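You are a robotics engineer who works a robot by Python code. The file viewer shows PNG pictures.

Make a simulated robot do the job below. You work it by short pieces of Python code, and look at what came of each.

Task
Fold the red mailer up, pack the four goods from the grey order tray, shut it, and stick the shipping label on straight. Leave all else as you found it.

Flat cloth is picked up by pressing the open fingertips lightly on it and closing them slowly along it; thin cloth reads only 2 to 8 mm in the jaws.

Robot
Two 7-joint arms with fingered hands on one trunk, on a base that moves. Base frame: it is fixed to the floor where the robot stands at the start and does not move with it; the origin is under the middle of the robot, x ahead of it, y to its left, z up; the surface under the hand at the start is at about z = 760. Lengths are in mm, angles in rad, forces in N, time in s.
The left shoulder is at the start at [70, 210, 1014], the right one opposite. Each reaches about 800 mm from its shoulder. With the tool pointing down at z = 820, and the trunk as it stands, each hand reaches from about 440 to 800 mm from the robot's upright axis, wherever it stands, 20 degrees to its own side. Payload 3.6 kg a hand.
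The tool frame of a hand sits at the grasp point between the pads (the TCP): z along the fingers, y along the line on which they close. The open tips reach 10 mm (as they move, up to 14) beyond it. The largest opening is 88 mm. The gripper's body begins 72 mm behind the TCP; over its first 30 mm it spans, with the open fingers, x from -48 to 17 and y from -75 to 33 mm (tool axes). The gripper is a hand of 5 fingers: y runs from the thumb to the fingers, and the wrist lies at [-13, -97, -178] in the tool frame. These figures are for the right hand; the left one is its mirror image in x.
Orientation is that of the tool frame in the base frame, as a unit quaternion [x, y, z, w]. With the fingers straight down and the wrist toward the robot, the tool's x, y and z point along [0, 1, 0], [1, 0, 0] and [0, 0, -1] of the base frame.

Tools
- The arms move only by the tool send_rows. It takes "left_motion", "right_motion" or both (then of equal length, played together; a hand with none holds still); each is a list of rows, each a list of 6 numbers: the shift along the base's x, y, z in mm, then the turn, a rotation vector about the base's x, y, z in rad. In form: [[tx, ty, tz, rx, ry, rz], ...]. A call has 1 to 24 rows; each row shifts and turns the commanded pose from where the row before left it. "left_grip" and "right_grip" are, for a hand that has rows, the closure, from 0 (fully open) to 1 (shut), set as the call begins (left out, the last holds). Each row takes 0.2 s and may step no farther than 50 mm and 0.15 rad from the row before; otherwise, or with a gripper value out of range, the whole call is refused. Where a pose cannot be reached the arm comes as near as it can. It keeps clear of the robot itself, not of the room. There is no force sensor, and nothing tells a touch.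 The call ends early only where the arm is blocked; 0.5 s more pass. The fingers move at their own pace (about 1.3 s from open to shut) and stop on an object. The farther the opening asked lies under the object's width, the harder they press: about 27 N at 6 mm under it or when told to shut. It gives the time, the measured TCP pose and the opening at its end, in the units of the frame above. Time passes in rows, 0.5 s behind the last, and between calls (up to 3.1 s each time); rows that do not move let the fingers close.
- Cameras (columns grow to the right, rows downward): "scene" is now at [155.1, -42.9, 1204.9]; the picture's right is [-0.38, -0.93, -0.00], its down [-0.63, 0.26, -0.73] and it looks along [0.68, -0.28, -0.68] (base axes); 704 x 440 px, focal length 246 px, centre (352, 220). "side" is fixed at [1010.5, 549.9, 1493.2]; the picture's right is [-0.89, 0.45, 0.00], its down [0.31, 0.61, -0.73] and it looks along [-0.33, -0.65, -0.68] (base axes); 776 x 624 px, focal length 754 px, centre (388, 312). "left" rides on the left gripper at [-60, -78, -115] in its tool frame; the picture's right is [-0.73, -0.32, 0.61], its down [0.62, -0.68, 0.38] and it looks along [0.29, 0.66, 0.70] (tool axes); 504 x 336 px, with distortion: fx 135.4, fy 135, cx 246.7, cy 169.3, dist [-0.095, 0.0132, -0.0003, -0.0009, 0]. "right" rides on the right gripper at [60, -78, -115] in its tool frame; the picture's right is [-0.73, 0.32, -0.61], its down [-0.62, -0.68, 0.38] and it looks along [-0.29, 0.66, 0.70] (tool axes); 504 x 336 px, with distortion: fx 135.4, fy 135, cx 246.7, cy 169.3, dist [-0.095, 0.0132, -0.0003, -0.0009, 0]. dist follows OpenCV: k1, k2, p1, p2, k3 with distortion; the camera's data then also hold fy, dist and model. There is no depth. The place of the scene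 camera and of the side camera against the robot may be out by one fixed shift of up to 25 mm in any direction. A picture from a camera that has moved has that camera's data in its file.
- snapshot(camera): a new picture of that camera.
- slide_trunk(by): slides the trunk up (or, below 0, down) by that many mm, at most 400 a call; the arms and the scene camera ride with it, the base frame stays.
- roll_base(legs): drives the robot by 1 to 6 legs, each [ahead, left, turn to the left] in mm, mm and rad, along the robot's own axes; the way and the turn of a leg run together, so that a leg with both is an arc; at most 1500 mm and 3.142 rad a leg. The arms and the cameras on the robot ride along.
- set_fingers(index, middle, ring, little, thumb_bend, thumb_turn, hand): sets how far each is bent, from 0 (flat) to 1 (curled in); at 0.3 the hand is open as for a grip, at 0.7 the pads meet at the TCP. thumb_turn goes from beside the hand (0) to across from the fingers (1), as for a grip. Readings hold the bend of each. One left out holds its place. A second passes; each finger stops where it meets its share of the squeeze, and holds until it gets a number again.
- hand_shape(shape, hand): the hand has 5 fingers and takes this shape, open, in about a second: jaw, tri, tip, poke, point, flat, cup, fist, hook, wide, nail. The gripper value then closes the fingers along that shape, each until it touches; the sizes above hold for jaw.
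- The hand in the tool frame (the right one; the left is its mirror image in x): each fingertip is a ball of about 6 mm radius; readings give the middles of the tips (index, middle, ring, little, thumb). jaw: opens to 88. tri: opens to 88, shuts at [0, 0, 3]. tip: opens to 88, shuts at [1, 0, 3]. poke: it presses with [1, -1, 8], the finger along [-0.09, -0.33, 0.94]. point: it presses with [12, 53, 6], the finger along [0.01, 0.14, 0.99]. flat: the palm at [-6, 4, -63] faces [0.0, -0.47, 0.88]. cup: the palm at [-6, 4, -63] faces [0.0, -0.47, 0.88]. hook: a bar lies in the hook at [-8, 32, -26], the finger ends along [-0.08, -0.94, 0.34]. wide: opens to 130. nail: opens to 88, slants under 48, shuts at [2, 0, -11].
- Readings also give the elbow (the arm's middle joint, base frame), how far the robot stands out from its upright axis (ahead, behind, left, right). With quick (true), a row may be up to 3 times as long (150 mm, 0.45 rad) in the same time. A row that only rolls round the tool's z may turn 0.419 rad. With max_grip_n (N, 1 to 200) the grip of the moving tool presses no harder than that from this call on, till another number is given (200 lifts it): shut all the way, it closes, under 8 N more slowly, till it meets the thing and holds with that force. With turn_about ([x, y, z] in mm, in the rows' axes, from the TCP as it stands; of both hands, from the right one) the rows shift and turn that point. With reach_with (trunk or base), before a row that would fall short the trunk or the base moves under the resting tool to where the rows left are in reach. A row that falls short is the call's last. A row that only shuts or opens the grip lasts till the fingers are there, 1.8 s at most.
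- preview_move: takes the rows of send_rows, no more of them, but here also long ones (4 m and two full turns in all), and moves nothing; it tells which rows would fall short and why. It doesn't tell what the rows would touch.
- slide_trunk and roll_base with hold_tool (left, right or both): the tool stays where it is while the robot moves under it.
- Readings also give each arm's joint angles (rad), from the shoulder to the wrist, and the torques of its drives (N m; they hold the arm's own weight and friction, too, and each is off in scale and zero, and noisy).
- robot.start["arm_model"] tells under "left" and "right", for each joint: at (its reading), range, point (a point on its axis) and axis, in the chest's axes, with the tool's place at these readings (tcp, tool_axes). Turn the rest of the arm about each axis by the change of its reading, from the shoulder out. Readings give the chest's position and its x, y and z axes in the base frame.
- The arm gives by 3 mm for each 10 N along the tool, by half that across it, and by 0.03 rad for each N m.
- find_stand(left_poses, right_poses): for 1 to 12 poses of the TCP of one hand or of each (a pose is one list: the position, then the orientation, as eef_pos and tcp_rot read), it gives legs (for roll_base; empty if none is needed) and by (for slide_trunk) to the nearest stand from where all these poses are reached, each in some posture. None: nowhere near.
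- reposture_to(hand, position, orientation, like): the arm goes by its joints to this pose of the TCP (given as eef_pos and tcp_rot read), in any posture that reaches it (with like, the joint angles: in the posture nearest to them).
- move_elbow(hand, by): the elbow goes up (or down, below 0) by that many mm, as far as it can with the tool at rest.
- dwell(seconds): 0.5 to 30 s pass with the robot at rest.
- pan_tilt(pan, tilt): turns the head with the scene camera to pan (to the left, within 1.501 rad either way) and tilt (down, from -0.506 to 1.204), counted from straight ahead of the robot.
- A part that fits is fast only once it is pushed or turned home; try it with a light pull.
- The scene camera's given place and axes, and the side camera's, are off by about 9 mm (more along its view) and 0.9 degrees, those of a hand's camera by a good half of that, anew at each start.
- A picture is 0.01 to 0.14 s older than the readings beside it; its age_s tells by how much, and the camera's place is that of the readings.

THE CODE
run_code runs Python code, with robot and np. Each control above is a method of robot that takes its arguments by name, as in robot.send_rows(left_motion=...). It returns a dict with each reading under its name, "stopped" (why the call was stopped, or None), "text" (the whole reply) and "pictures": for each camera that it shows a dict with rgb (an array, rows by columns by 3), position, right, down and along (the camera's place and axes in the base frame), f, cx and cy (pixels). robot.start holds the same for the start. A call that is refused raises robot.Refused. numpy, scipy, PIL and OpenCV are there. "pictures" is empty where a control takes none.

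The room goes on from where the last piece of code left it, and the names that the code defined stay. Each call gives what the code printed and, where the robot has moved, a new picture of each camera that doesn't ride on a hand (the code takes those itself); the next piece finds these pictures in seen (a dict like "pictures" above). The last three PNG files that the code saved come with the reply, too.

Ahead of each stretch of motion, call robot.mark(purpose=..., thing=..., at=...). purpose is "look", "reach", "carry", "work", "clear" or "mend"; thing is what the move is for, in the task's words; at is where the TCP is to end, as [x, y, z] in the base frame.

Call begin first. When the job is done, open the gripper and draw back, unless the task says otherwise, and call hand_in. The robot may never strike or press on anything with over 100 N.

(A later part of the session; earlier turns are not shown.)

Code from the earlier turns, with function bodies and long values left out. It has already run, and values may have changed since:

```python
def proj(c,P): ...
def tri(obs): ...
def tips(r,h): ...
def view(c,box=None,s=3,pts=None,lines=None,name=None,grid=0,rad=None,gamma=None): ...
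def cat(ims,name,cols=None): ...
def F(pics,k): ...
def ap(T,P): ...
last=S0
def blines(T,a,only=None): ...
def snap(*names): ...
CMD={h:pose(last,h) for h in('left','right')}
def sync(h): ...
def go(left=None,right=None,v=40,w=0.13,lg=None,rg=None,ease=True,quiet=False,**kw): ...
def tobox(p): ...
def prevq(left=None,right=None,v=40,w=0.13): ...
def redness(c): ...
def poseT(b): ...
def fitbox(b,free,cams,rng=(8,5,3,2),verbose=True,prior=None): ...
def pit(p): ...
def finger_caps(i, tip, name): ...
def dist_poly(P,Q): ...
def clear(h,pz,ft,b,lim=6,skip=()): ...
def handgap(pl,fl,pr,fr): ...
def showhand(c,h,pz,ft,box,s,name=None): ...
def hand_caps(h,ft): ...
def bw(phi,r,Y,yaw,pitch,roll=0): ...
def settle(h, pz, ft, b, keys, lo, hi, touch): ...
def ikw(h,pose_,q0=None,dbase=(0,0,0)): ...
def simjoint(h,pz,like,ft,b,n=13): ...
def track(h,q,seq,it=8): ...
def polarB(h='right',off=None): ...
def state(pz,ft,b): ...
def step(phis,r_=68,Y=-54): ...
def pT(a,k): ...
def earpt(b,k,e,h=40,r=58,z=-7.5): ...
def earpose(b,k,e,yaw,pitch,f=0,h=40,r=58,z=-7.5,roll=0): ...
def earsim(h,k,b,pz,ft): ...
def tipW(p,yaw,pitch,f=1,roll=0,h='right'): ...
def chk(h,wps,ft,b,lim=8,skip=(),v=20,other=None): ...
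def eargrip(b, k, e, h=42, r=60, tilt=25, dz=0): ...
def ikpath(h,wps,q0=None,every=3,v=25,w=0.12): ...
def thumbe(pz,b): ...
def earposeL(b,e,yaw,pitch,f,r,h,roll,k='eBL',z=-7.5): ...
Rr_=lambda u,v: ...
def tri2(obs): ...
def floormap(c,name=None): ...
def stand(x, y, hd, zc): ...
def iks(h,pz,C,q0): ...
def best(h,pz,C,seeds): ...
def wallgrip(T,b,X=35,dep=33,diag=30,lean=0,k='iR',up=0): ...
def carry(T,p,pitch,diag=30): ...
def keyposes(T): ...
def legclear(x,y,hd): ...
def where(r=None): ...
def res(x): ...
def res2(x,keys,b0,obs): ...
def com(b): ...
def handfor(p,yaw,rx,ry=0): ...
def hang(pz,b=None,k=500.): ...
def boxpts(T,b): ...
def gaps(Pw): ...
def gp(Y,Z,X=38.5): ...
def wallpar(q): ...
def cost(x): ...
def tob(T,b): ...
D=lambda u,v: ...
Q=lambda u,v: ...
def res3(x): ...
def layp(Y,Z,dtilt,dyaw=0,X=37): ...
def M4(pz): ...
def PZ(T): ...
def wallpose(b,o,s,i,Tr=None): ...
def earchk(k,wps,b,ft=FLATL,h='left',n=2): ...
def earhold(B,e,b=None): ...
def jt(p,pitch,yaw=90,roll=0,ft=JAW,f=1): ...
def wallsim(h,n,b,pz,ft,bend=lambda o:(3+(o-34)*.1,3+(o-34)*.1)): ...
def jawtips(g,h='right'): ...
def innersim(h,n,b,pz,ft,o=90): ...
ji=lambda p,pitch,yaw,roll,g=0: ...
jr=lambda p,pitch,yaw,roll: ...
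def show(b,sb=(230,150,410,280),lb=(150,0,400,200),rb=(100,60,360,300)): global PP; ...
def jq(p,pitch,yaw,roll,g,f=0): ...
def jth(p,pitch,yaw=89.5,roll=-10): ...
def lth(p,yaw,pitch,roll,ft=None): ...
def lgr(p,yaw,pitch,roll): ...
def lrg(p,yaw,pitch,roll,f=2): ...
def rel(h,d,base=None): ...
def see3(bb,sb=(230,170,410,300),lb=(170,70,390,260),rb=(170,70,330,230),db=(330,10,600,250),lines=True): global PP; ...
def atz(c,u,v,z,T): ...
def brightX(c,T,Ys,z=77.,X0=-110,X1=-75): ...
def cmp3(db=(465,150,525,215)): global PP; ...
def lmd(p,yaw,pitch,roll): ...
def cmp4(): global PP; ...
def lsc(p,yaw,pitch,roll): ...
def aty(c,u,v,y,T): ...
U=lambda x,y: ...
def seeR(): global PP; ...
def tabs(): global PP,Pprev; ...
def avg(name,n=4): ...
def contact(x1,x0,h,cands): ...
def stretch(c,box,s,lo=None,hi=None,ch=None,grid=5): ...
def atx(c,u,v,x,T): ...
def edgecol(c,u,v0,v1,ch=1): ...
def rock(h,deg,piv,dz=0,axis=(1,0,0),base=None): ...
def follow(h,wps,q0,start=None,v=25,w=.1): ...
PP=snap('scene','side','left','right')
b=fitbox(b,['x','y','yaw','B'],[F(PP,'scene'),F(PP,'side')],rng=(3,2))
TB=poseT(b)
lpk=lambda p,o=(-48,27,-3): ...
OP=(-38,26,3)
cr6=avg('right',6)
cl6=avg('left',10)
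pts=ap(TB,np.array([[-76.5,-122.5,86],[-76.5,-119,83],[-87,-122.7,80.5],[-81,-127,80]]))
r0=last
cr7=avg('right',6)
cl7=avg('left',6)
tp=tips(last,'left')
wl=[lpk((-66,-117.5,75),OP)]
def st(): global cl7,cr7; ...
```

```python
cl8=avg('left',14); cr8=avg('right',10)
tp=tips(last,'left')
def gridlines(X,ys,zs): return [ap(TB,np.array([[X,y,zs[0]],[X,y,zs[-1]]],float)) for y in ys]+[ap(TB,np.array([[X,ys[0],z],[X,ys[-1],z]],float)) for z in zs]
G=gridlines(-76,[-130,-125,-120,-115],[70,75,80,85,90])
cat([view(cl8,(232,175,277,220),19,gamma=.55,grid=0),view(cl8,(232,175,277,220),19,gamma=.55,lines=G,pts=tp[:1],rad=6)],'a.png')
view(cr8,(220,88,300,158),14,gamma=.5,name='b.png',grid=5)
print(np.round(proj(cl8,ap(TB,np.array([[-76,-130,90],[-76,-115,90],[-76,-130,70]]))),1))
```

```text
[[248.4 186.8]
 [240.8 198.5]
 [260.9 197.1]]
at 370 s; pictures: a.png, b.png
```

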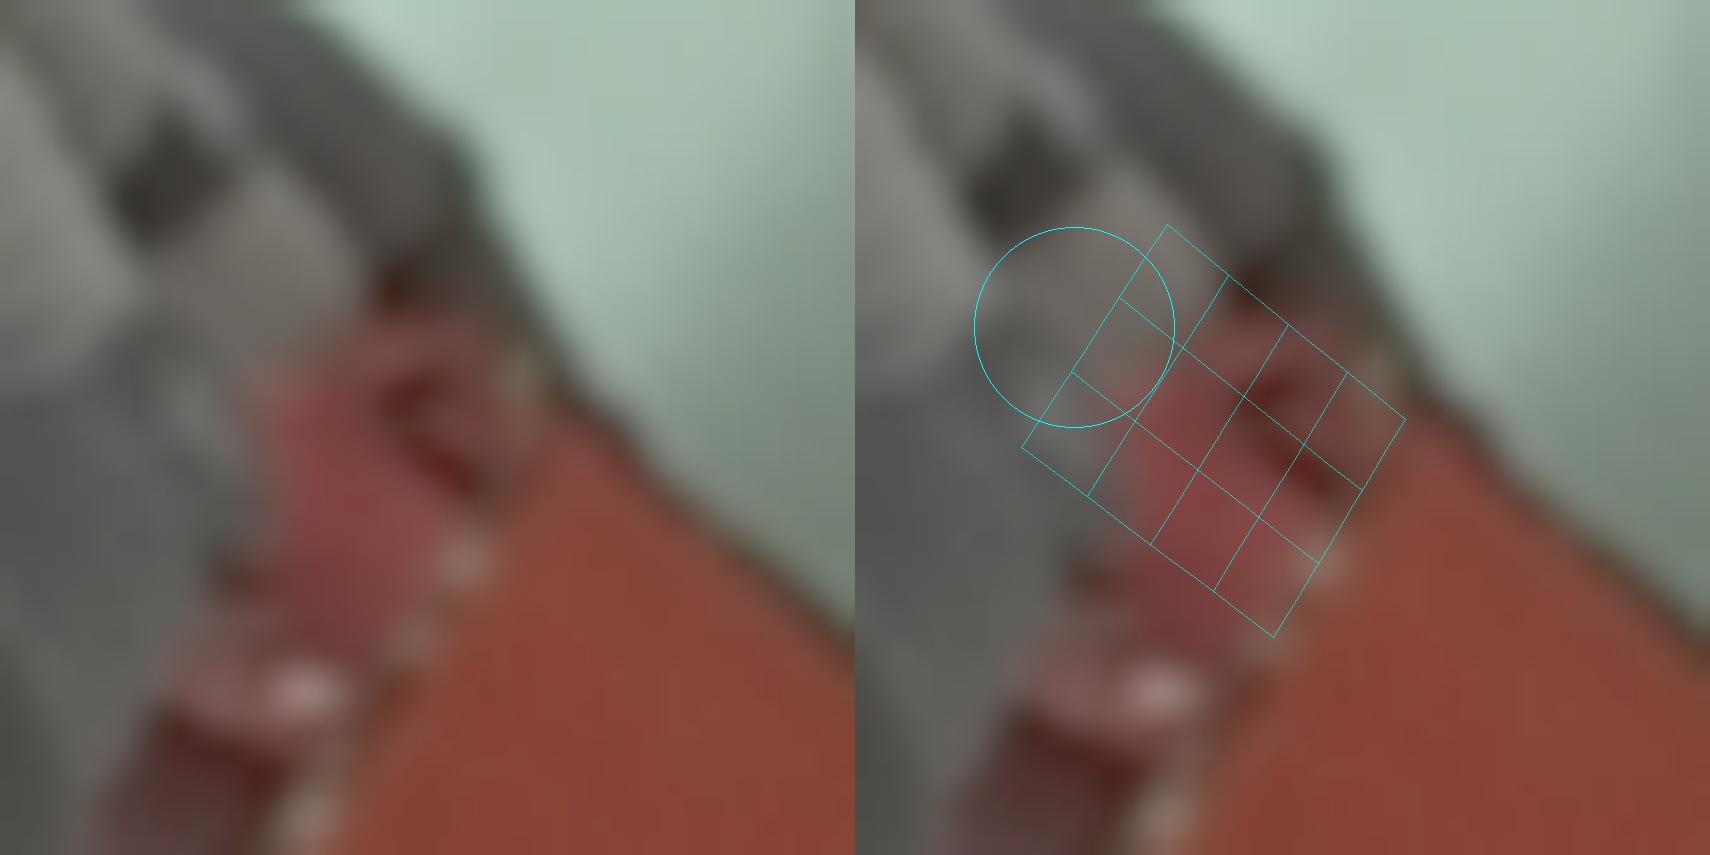

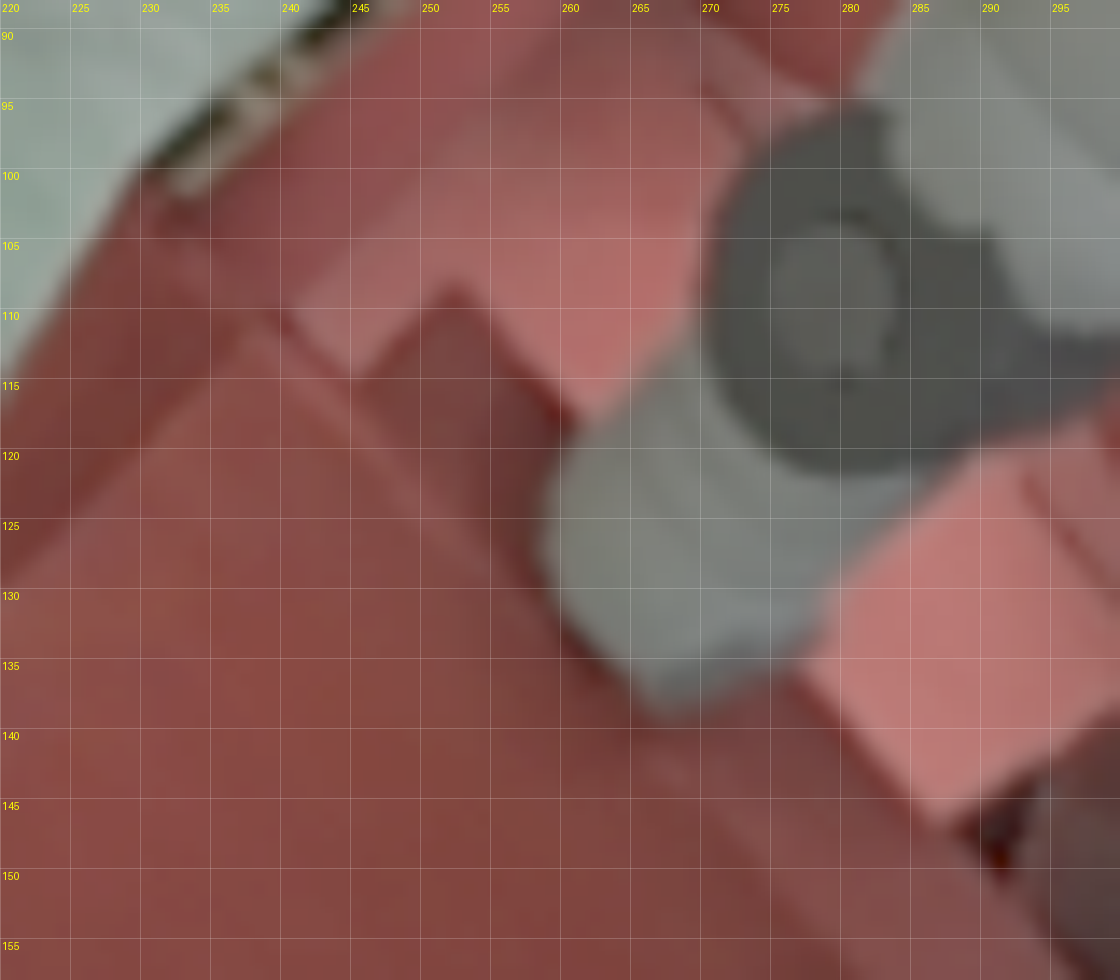

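```python
wl=[lpk((-66,-118,88),OP),lpk((-66,-115.5,91),OP),lpk((-66,-115.3,86),OP)]
go(left=wl,v=5,ease=False)
def st():
    global cr8,cl8
    cr8=avg('right',8); cl8=avg('left',12); tp=tips(last,'left'); print(np.round(tobox(tp[0]),1),last['left_fingertips'][0]); print(np.round(tobox(tips(last,'right')),1).tolist())
    contact(last,r0,'left',{'tip':tobox(tp[0])})
    cat([view(cl8,(230,170,280,220),13,gamma=.55),view(cl8,(230,170,280,220),13,gamma=.55,lines=G,pts=tp[:1],rad=6),view(cr8,(220,80,300,160),8.1,gamma=.5,grid=10,pts=tp[:1],rad=6)],'a.png')
st()
```

```text
left tcp(box) [ -67.61 -115.02   90.79] err [-1.24 -2.26  2.26] rot err [-0.  0. -0.] open 0.1 q [1.393, 0.25, -2.1, 2.065, -0.038, -1.347, 1.854] tau [10.89, -1.16, 5.36, 1.02, -0.2, -0.26, -0.1]
[ -70.6 -115.7   88.6] [-2.5, -2.7, 1.0]
[[-19.3, -114.8, 13.4], [-6.2, -116.0, 15.7], [7.3, -115.5, 18.7], [21.1, -114.5, 29.0], [-14.9, -132.9, 15.6]]
tip [-0.5 -0.2  2.4] [1.5] [-0.15 -0.34  0.27 -0.08  0.08 -0.04 -0.03]
at 372 s; pictures: scene, side, a.png
```

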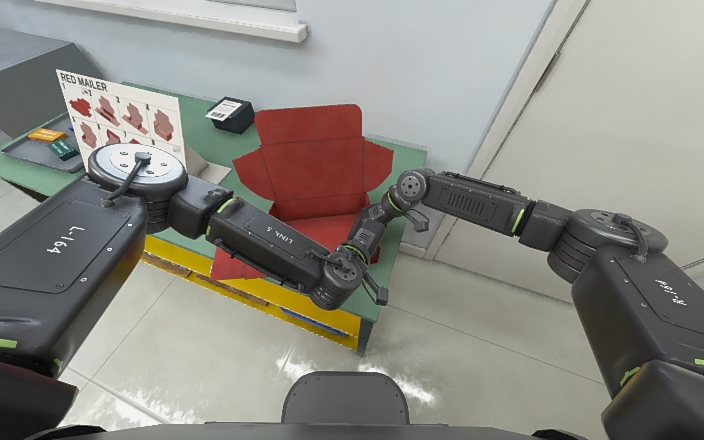

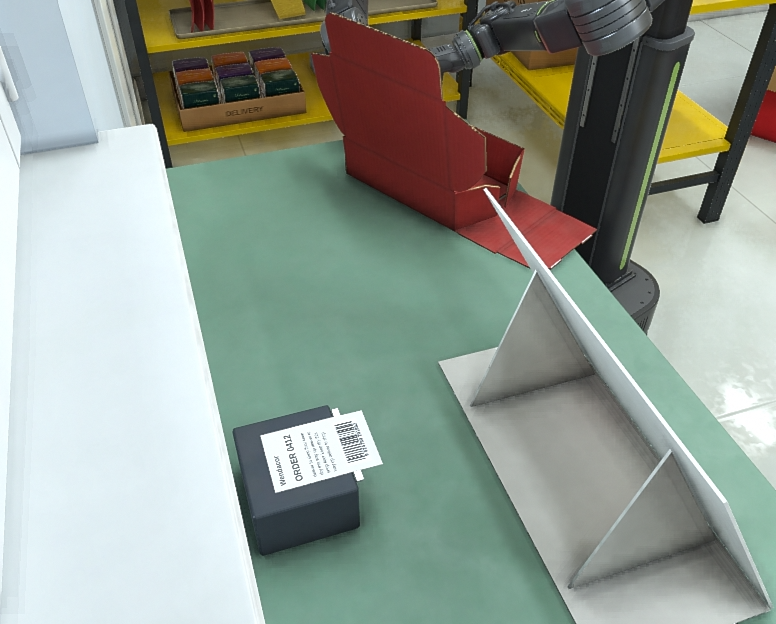

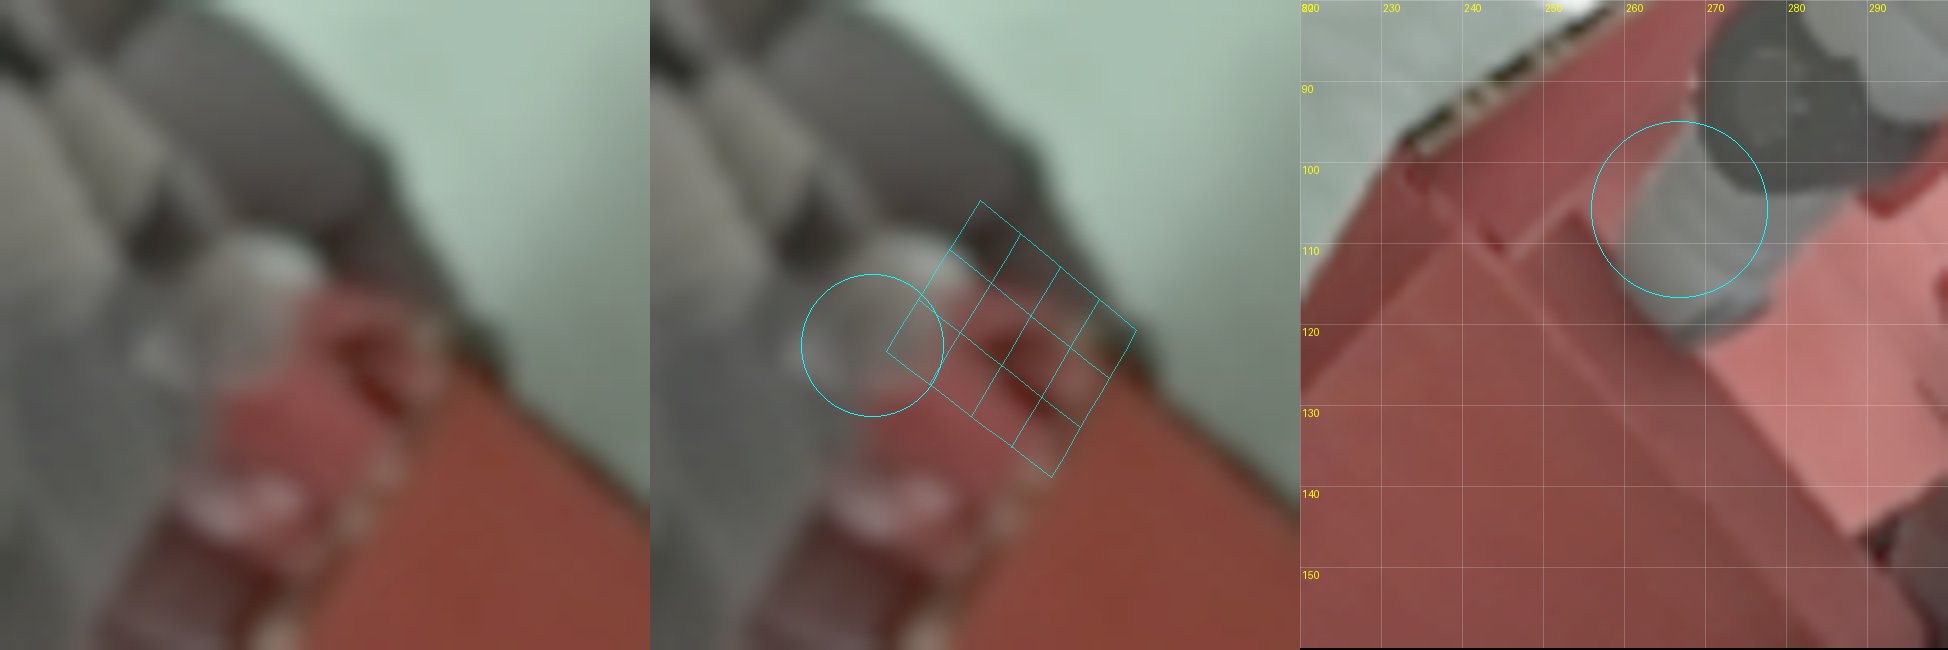

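```python
wl=[lpk((-66,-115.3,82),OP),lpk((-67,-114.3,75),OP)]
go(left=wl,v=2.5,ease=False)
st()
```

```text
left tcp(box) [ -69.49 -113.82   88.79] err [-2.12 -2.06 11.26] rot err [-0.01 -0.01 -0.  ] open 0.1 q [1.401, 0.243, -2.117, 2.07, -0.049, -1.354, 1.874] tau [3.93, 1.53, -1.95, -0.88, 2.77, 0.67, -0.28]
[ -68.9 -116.9   86.3] [-2.2, 1.0, 3.2]
[[-20.2, -116.5, 14.5], [-6.7, -115.9, 15.8], [7.2, -114.8, 20.3], [20.6, -114.5, 29.2], [-13.8, -132.8, 15.7]]
tip [-2.8  0.4 23.3] [3.4] [-0.21  0.74  0.19  0.08 -0.01  0.05  0.05]
at 373 s; pictures: scene, side, a.png
```

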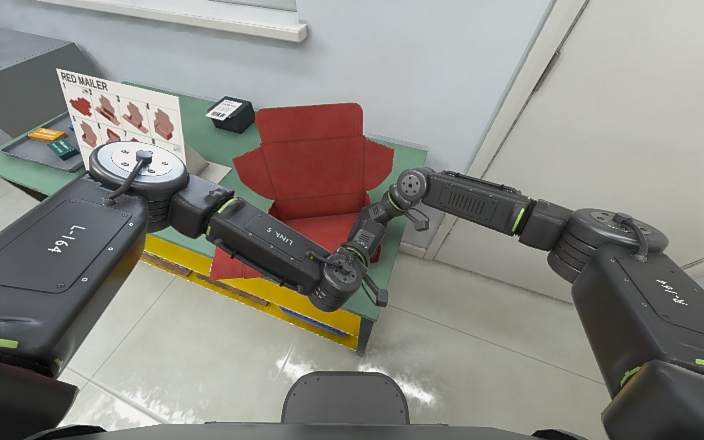

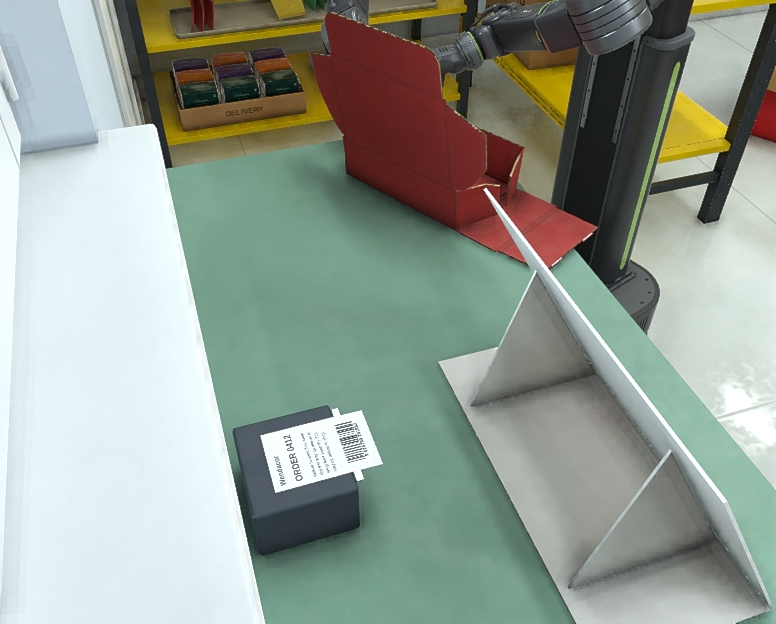

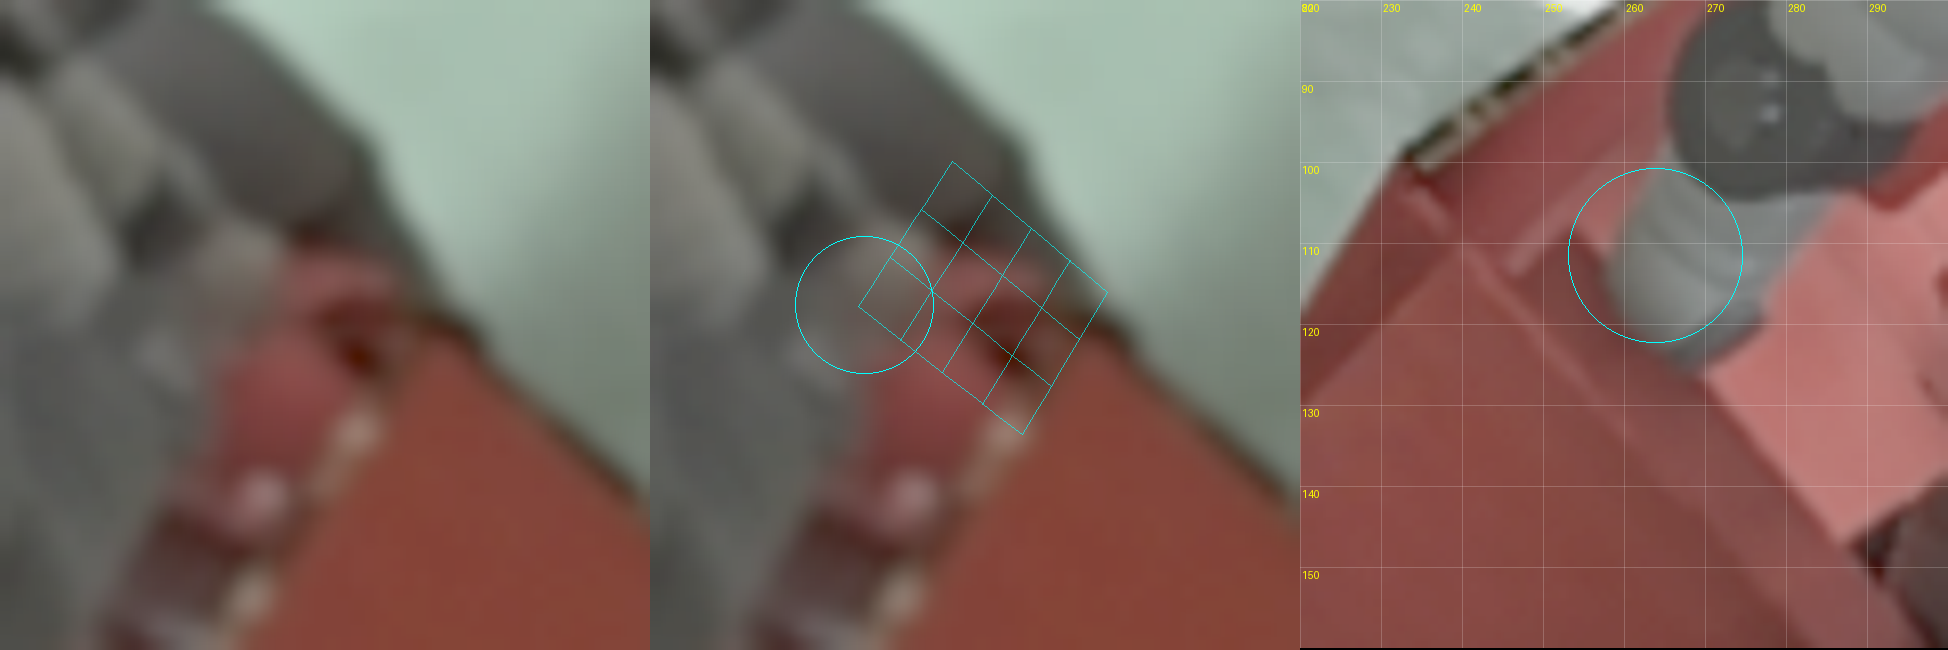

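```python
wl=[lpk((-68,-113.3,67),OP)]
go(left=wl,v=2,ease=False)
st()
```

```text
left tcp(box) [ -73.41 -113.63   85.49] err [-5.04 -2.86 15.96] rot err [-0.01 -0.02 -0.01] open 0.1 q [1.384, 0.244, -2.122, 2.065, -0.079, -1.358, 1.88] tau [-0.71, 3.3, -6.98, -3.39, 5.29, 1.11, -0.49]
[ -69.8 -117.9   83.8] [-1.2, 4.1, 4.0]
[[-19.9, -115.9, 14.5], [-6.3, -115.3, 15.8], [7.6, -114.2, 19.6], [21.0, -113.9, 29.2], [-14.2, -132.8, 14.7]]
tip [-6.4  1.  39.2] [3.3] [-0.12  0.48  0.48  0.04  0.11  0.03  0.03]
at 375 s; pictures: scene, side, a.png
```

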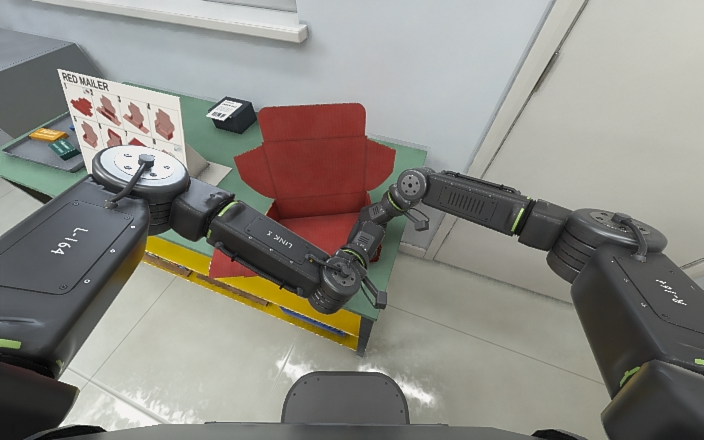

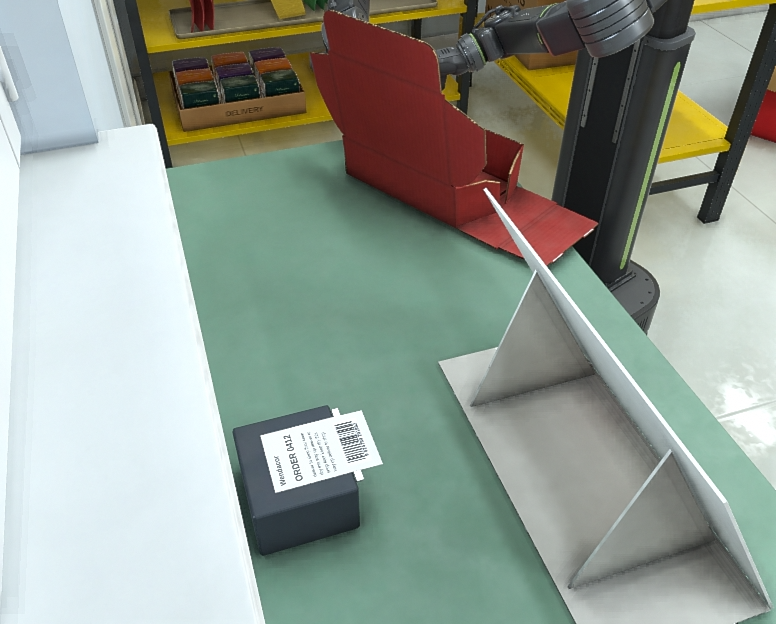

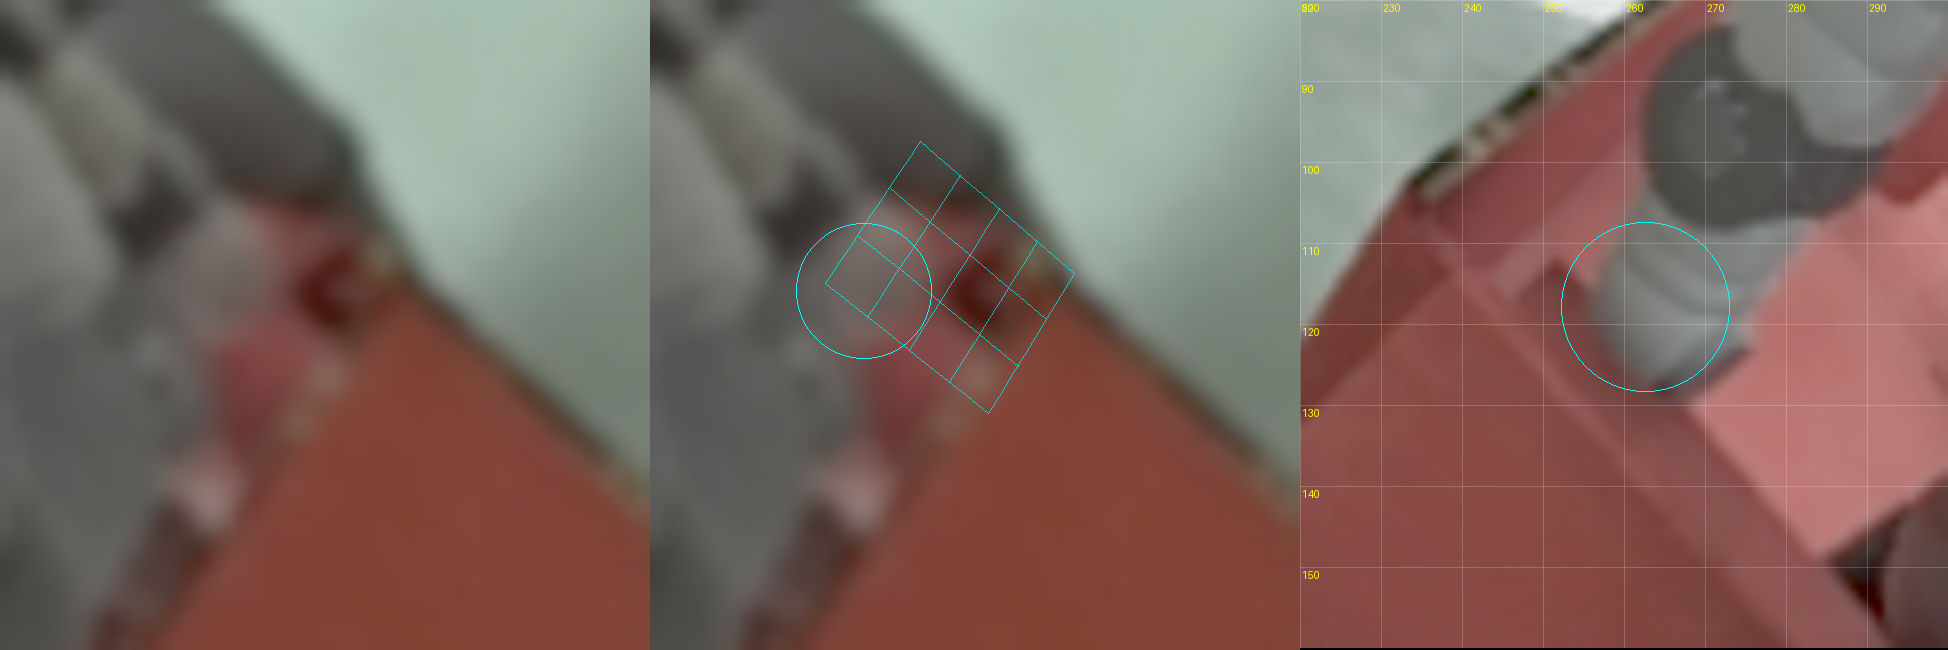

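```python
wl=[lpk((-68.5,-112.6,60),OP)]
go(left=wl,v=2,ease=False)
st()
PP=snap('scene','side','left','right'); b2=fitbox(b,['x','y','yaw','B'],[F(PP,'scene'),F(PP,'side')],rng=(8,5,3,2))
```

```text
STOPPED stopped in row 4 (left hand): the arm was blocked; the commanded pose is now the measured one
clock: 376.0
left_eef_pos: [393.5, -567.6, 847.8]
left_tcp_rot: [0.778, 0.579, 0.164, 0.182]
left_opening: 0.1
left_shape: poke
left_bend: [0.7, 0.93, 0.95, 0.96, 1.0, 1.0]
left_fingertips: [[-2.7, 1.2, 3.2], [6.3, -3.4, -39.0], [20.5, -6.4, -45.6], [32.3, -7.0, -52.1], [-4.8, -2.8, -34.0]]
left_joint angles: [1.374, 0.253, -2.115, 2.075, -0.103, -1.372, 1.873]
left_joint torques: [7.42, -2.38, 3.12, 2.72, 0.9, 0.71, -0.08]
left_elbow: [262.2, -253.1, 1084.3]
right_eef_pos: [448.8, -554.4, 777.7]
right_tcp_rot: [-0.186, 0.982, -0.021, 0.032]
right_opening: 6.4
right_shape: jaw
right_bend: [0.6
left tcp(box) [ -70.21 -113.2    87.59] err [-1.34 -3.14 25.06] rot err [-0.02 -0.04 -0.01] open 0.1 q [1.374, 0.253, -2.115, 2.075, -0.103, -1.372, 1.873] tau [7.42, -2.38, 3.12, 2.72, 0.9, 0.71, -0.08]
Traceback (most recent call last):
  File "code269", line 2, in <module>
    go(left=wl,v=2,ease=False)
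    ~~^^^^^^^^^^^^^^^^^^^^^^^^
  File "code12", line 44, in go
    return run(plan(left,right,v,w,ease),lg,rg,quiet,**kw)
  File "code12", line 40, in run
    print(r['text'][:600]); rep(r,list(seqs)); raise RuntimeError('stopped')
                                               ^^^^^^^^^^^^^^^^^^^^^^^^^^^^^
RuntimeError: stopped
at 376 s; pictures: scene, side
```

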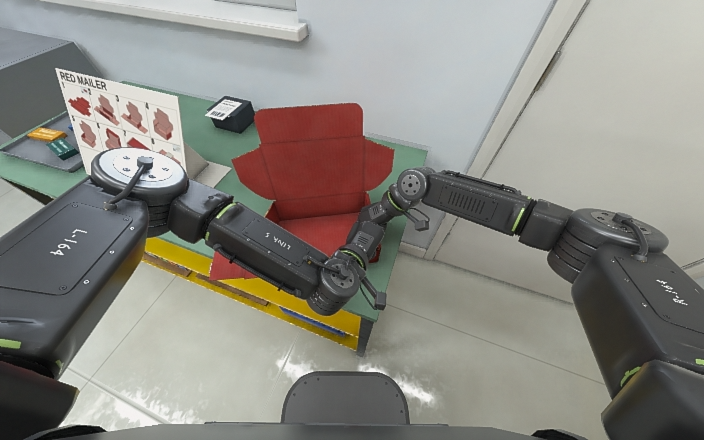

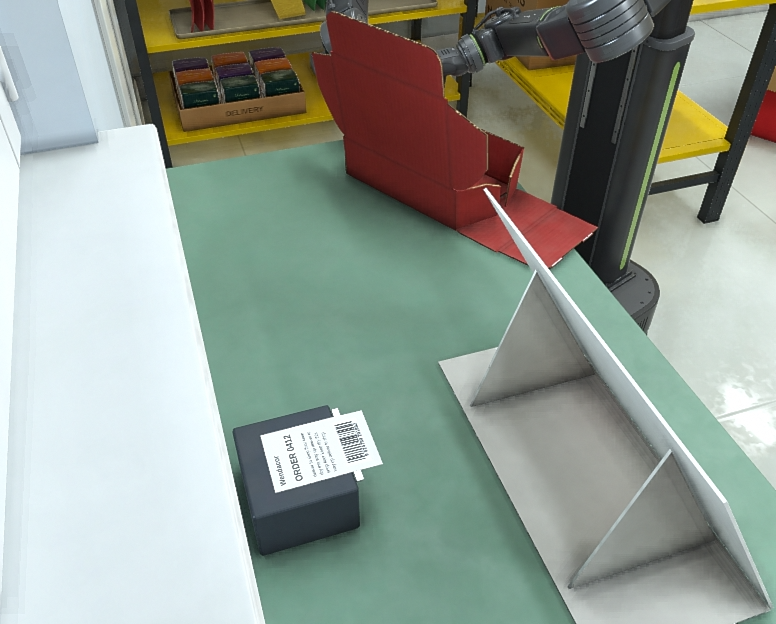

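```python
sync('left'); st()
```

```text
[ -69.8 -116.8   85.2] [-2.7, 1.2, 3.2]
[[-19.4, -114.9, 14.3], [-5.8, -114.2, 15.6], [8.1, -113.0, 19.4], [21.5, -112.7, 29.0], [-14.0, -130.9, 15.8]]
tip [ 4.5 -0.8  7.4] [2.2] [-0.26 -0.28  0.39 -0.06  0.1  -0.05  0.  ]
at 376 s; pictures: a.png
```

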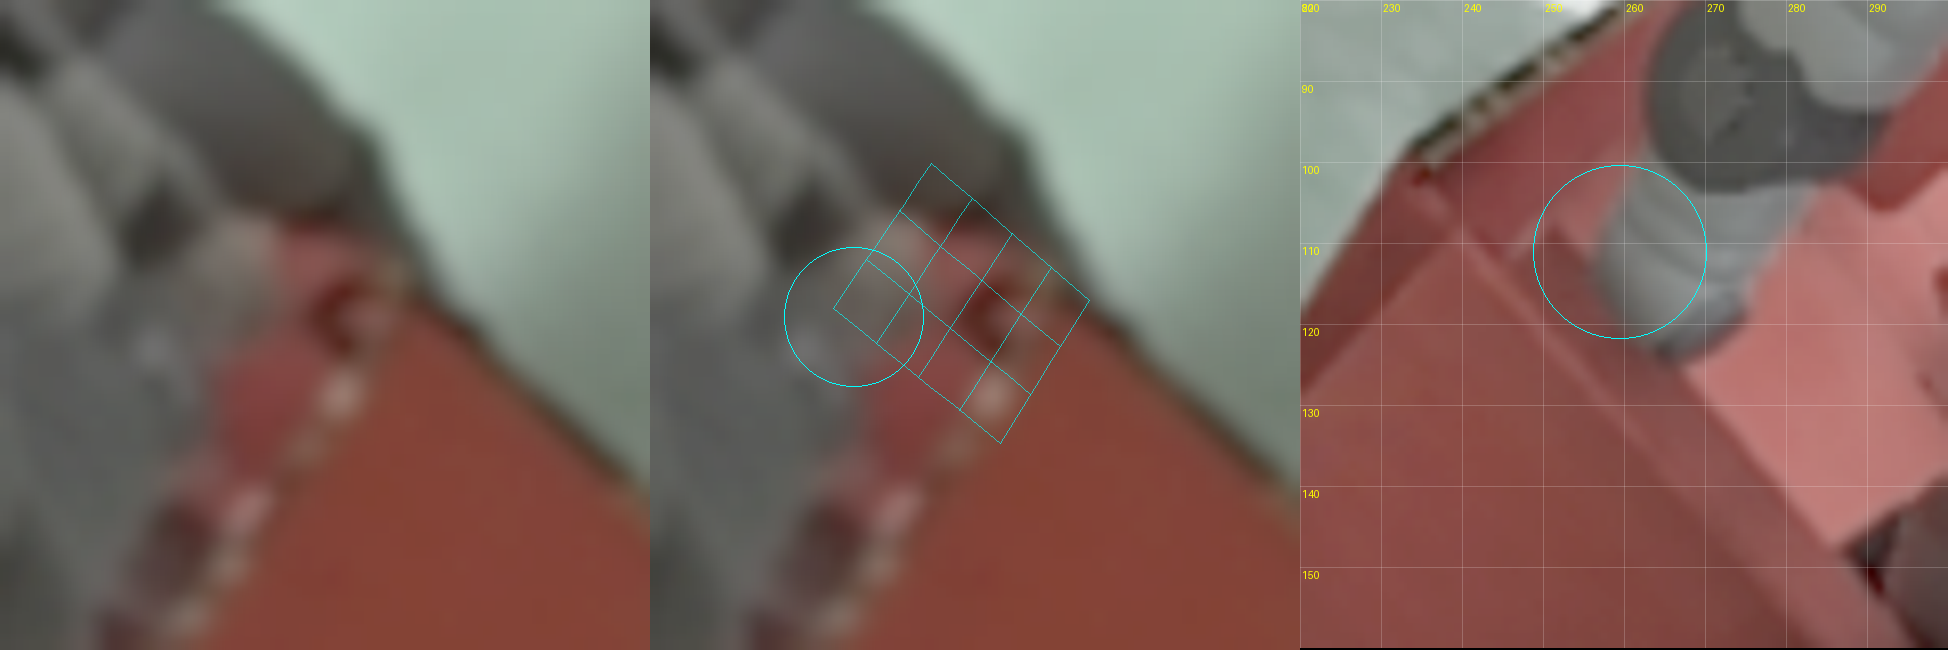

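```python
cla,cra=cl8,cr8
robot.mark(purpose='work',thing='right side wall (check that the tabs hold)',at=list(map(float,CMD['right'][0])))
go(right=[CMD['right']],rg=0.6,max_grip_n=25)
print(last['right_fingertips'])
cl8=avg('left',10); cr8=avg('right',8)
cat([view(cla,(215,170,305,260),9,gamma=.55,grid=10),view(cl8,(215,170,305,260),9,gamma=.55,grid=10)],'a.png')
cat([view(cra,(180,70,320,220),5.8,gamma=.55,grid=10),view(cr8,(180,70,320,220),5.8,gamma=.55,grid=10)],'b.png')
```

```text
right tcp(box) [ -14.   -123.95   16.09] err [-0.09 -5.06 -2.91] rot err [ 0. -0. -0.] open 34.8 q [1.089, 0.595, -1.487, 1.461, 1.691, -0.956, -1.087] tau [11.91, 2.17, 5.14, 1.12, 0.36, 0.31, -0.01]
[[5.0, 22.6, 4.2], [-9.5, 23.5, 2.8], [-22.9, 24.2, -0.5], [-35.8, 24.1, -9.7], [-0.2, -24.4, 2.0]]
at 378 s; pictures: scene, side, a.png, b.png
```

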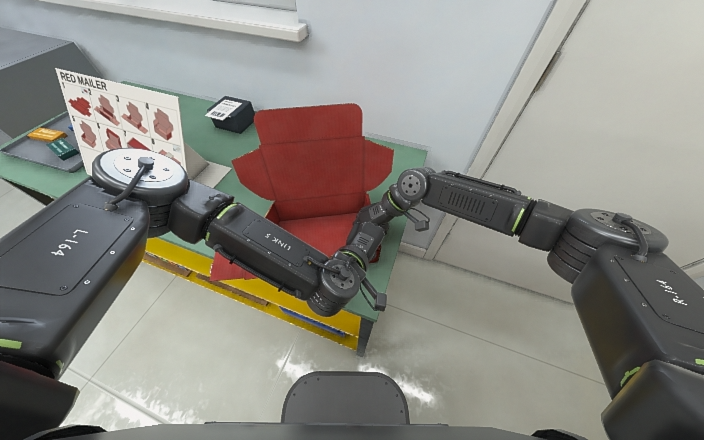

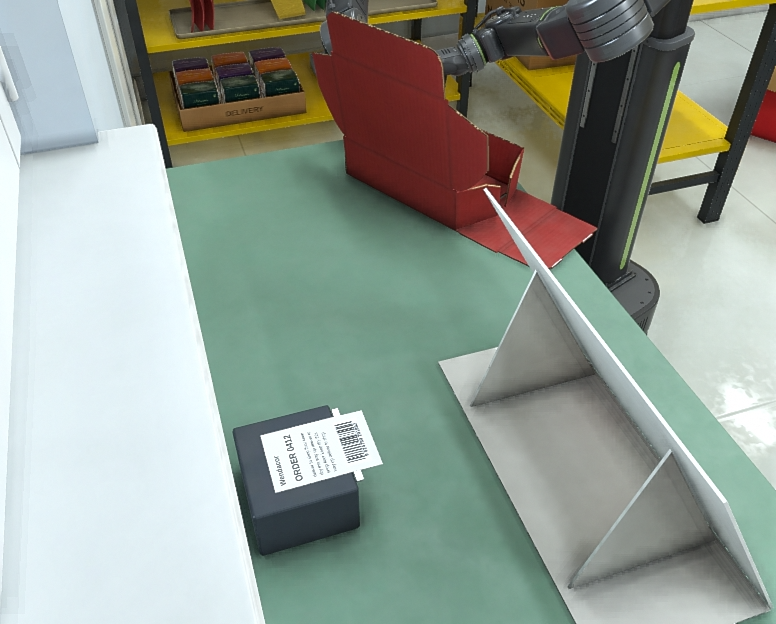

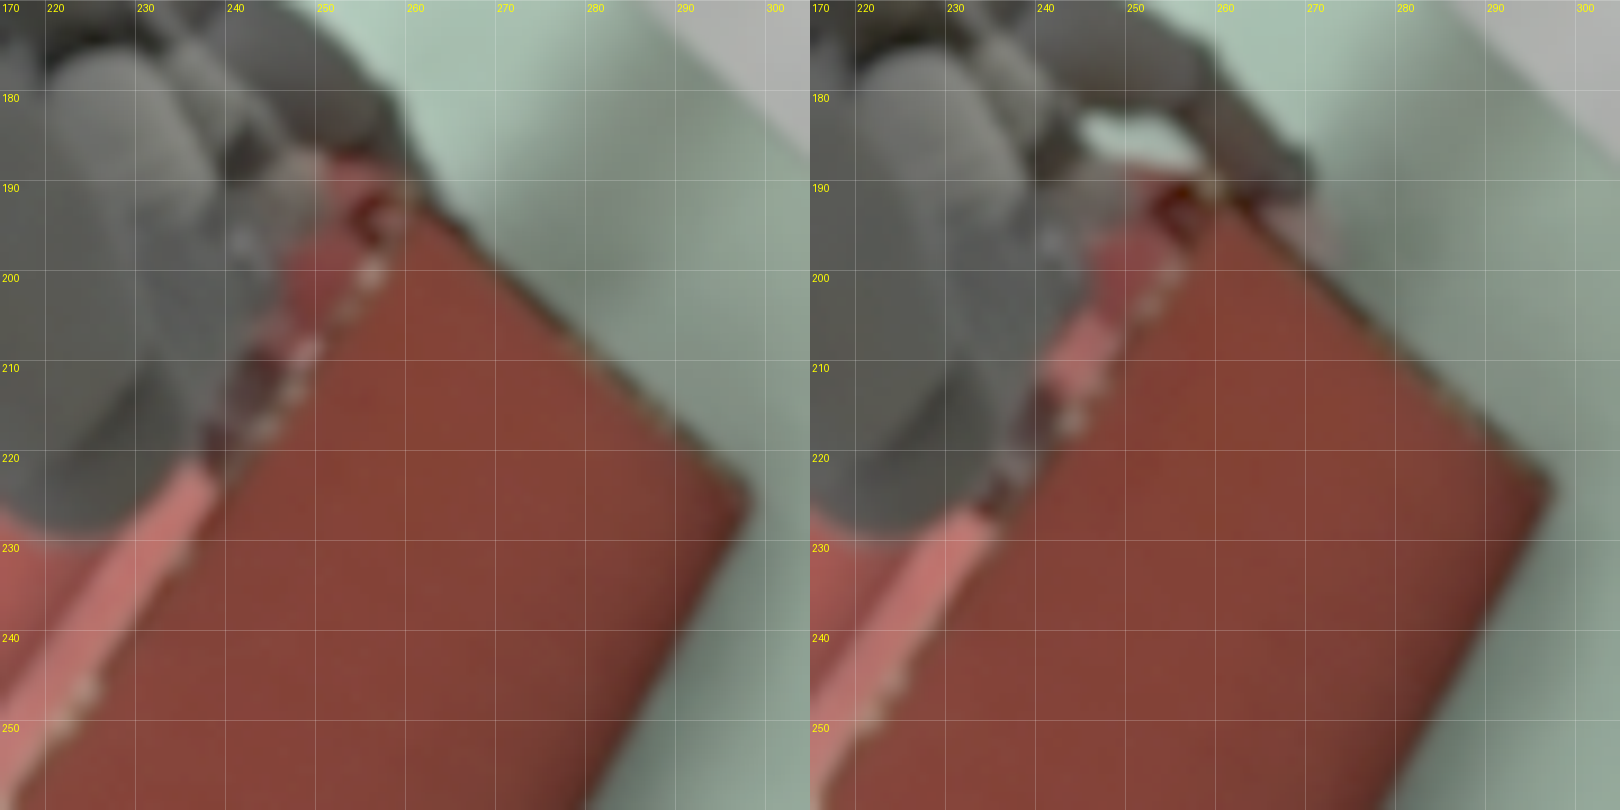

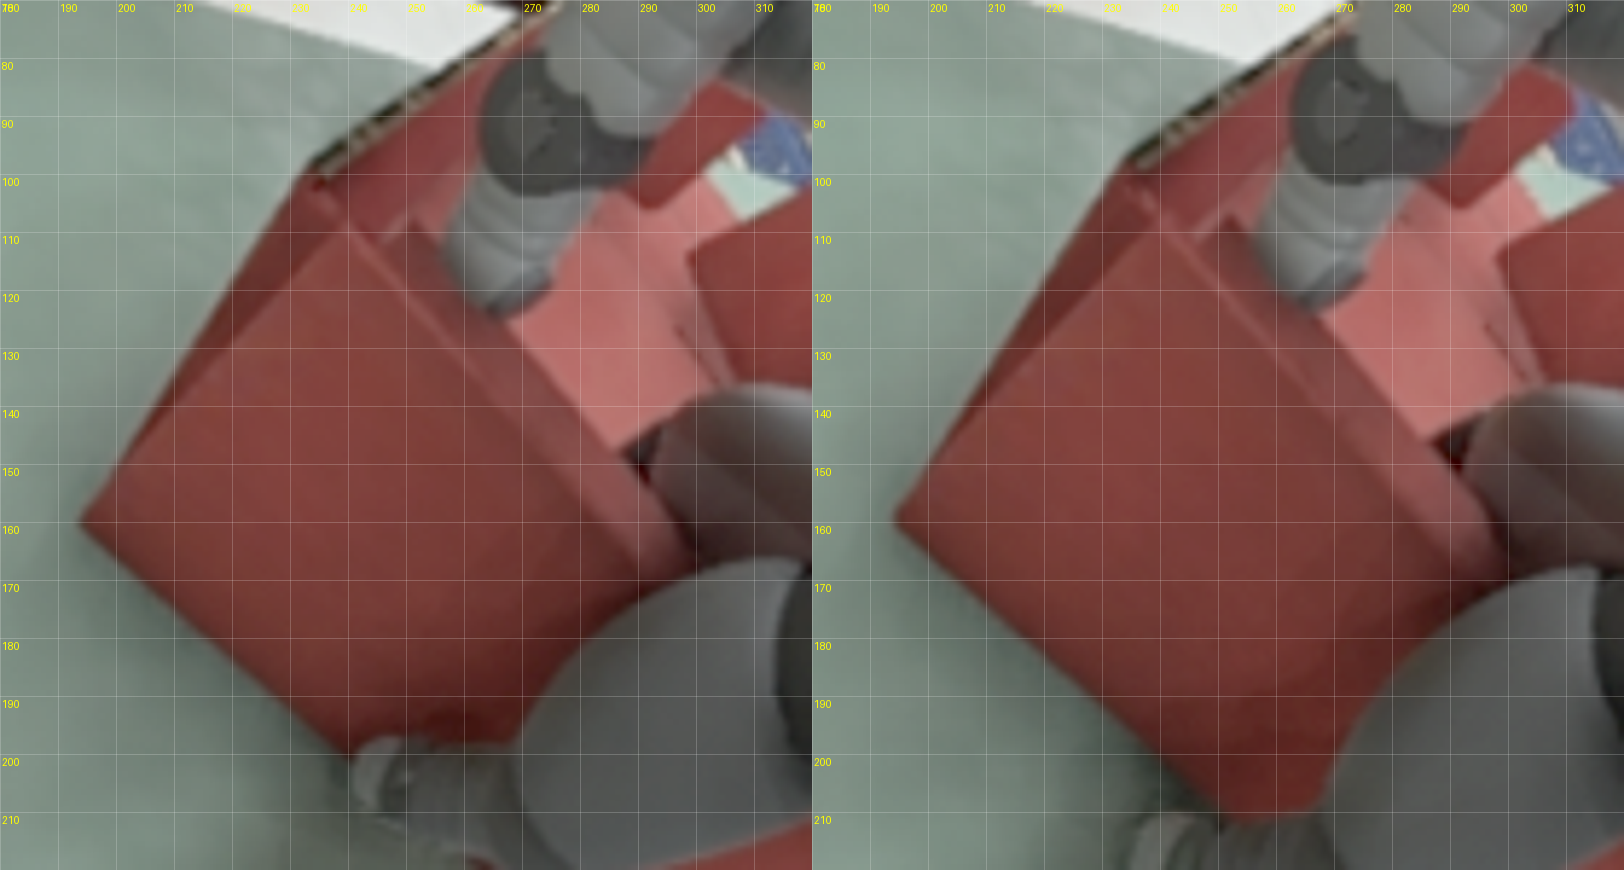

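```python
wl=[lpk((-70,-114,108),OP),lpk((-50,-20,135),(-45,24,-10)),lpk((-35,40,135),(-42,20,-16))]
print(prevq(left=wl)); assert 'every row' in prevq(left=wl)
robot.mark(purpose='clear',thing='right side wall',at=list(map(float,wl[-1][0])))
go(left=wl,v=35)
PP=snap('scene','side','left','right'); b.update(yaw=27.5,x=-38); b=fitbox(b,['x','y','yaw','B'],[F(PP,'scene'),F(PP,'side')],rng=(8,5,3,2)); TB=poseT(b)
cl8=avg('left',8); cr8=avg('right',8)
L=blines(TB,b)
cat([view(cl8,(200,90,420,290),4.5,gamma=.55,grid=10),view(cr8,(180,40,340,240),4.5,gamma=.55,grid=10)],'a.png')
cat([view(F(PP,'scene'),(190,100,410,300),4,lines=L,gamma=.7),view(F(PP,'side'),(310,0,620,280),2.86,lines=L,gamma=.7)],'b.png')
```

```text
6 rows: every row is in reach
left tcp(box) [-34.97  44.8  134.19] err [-0.5   1.84 -2.8 ] rot err [-0.    0.01 -0.  ] open 0.1 q [1.634, 1.009, -2.199, 2.306, -0.038, -0.586, 1.878] tau [9.53, -1.22, 5.92, 1.57, -0.21, -0.15, -0.01]
n [104, 117] med 0.52 {'x': (-37.3, 0.4), 'y': (-49.2, 0.6), 'yaw': (28.0, 0.1), 'B': (83.6, 0.1)}
at 380 s; pictures: scene, side, a.png, b.png
```

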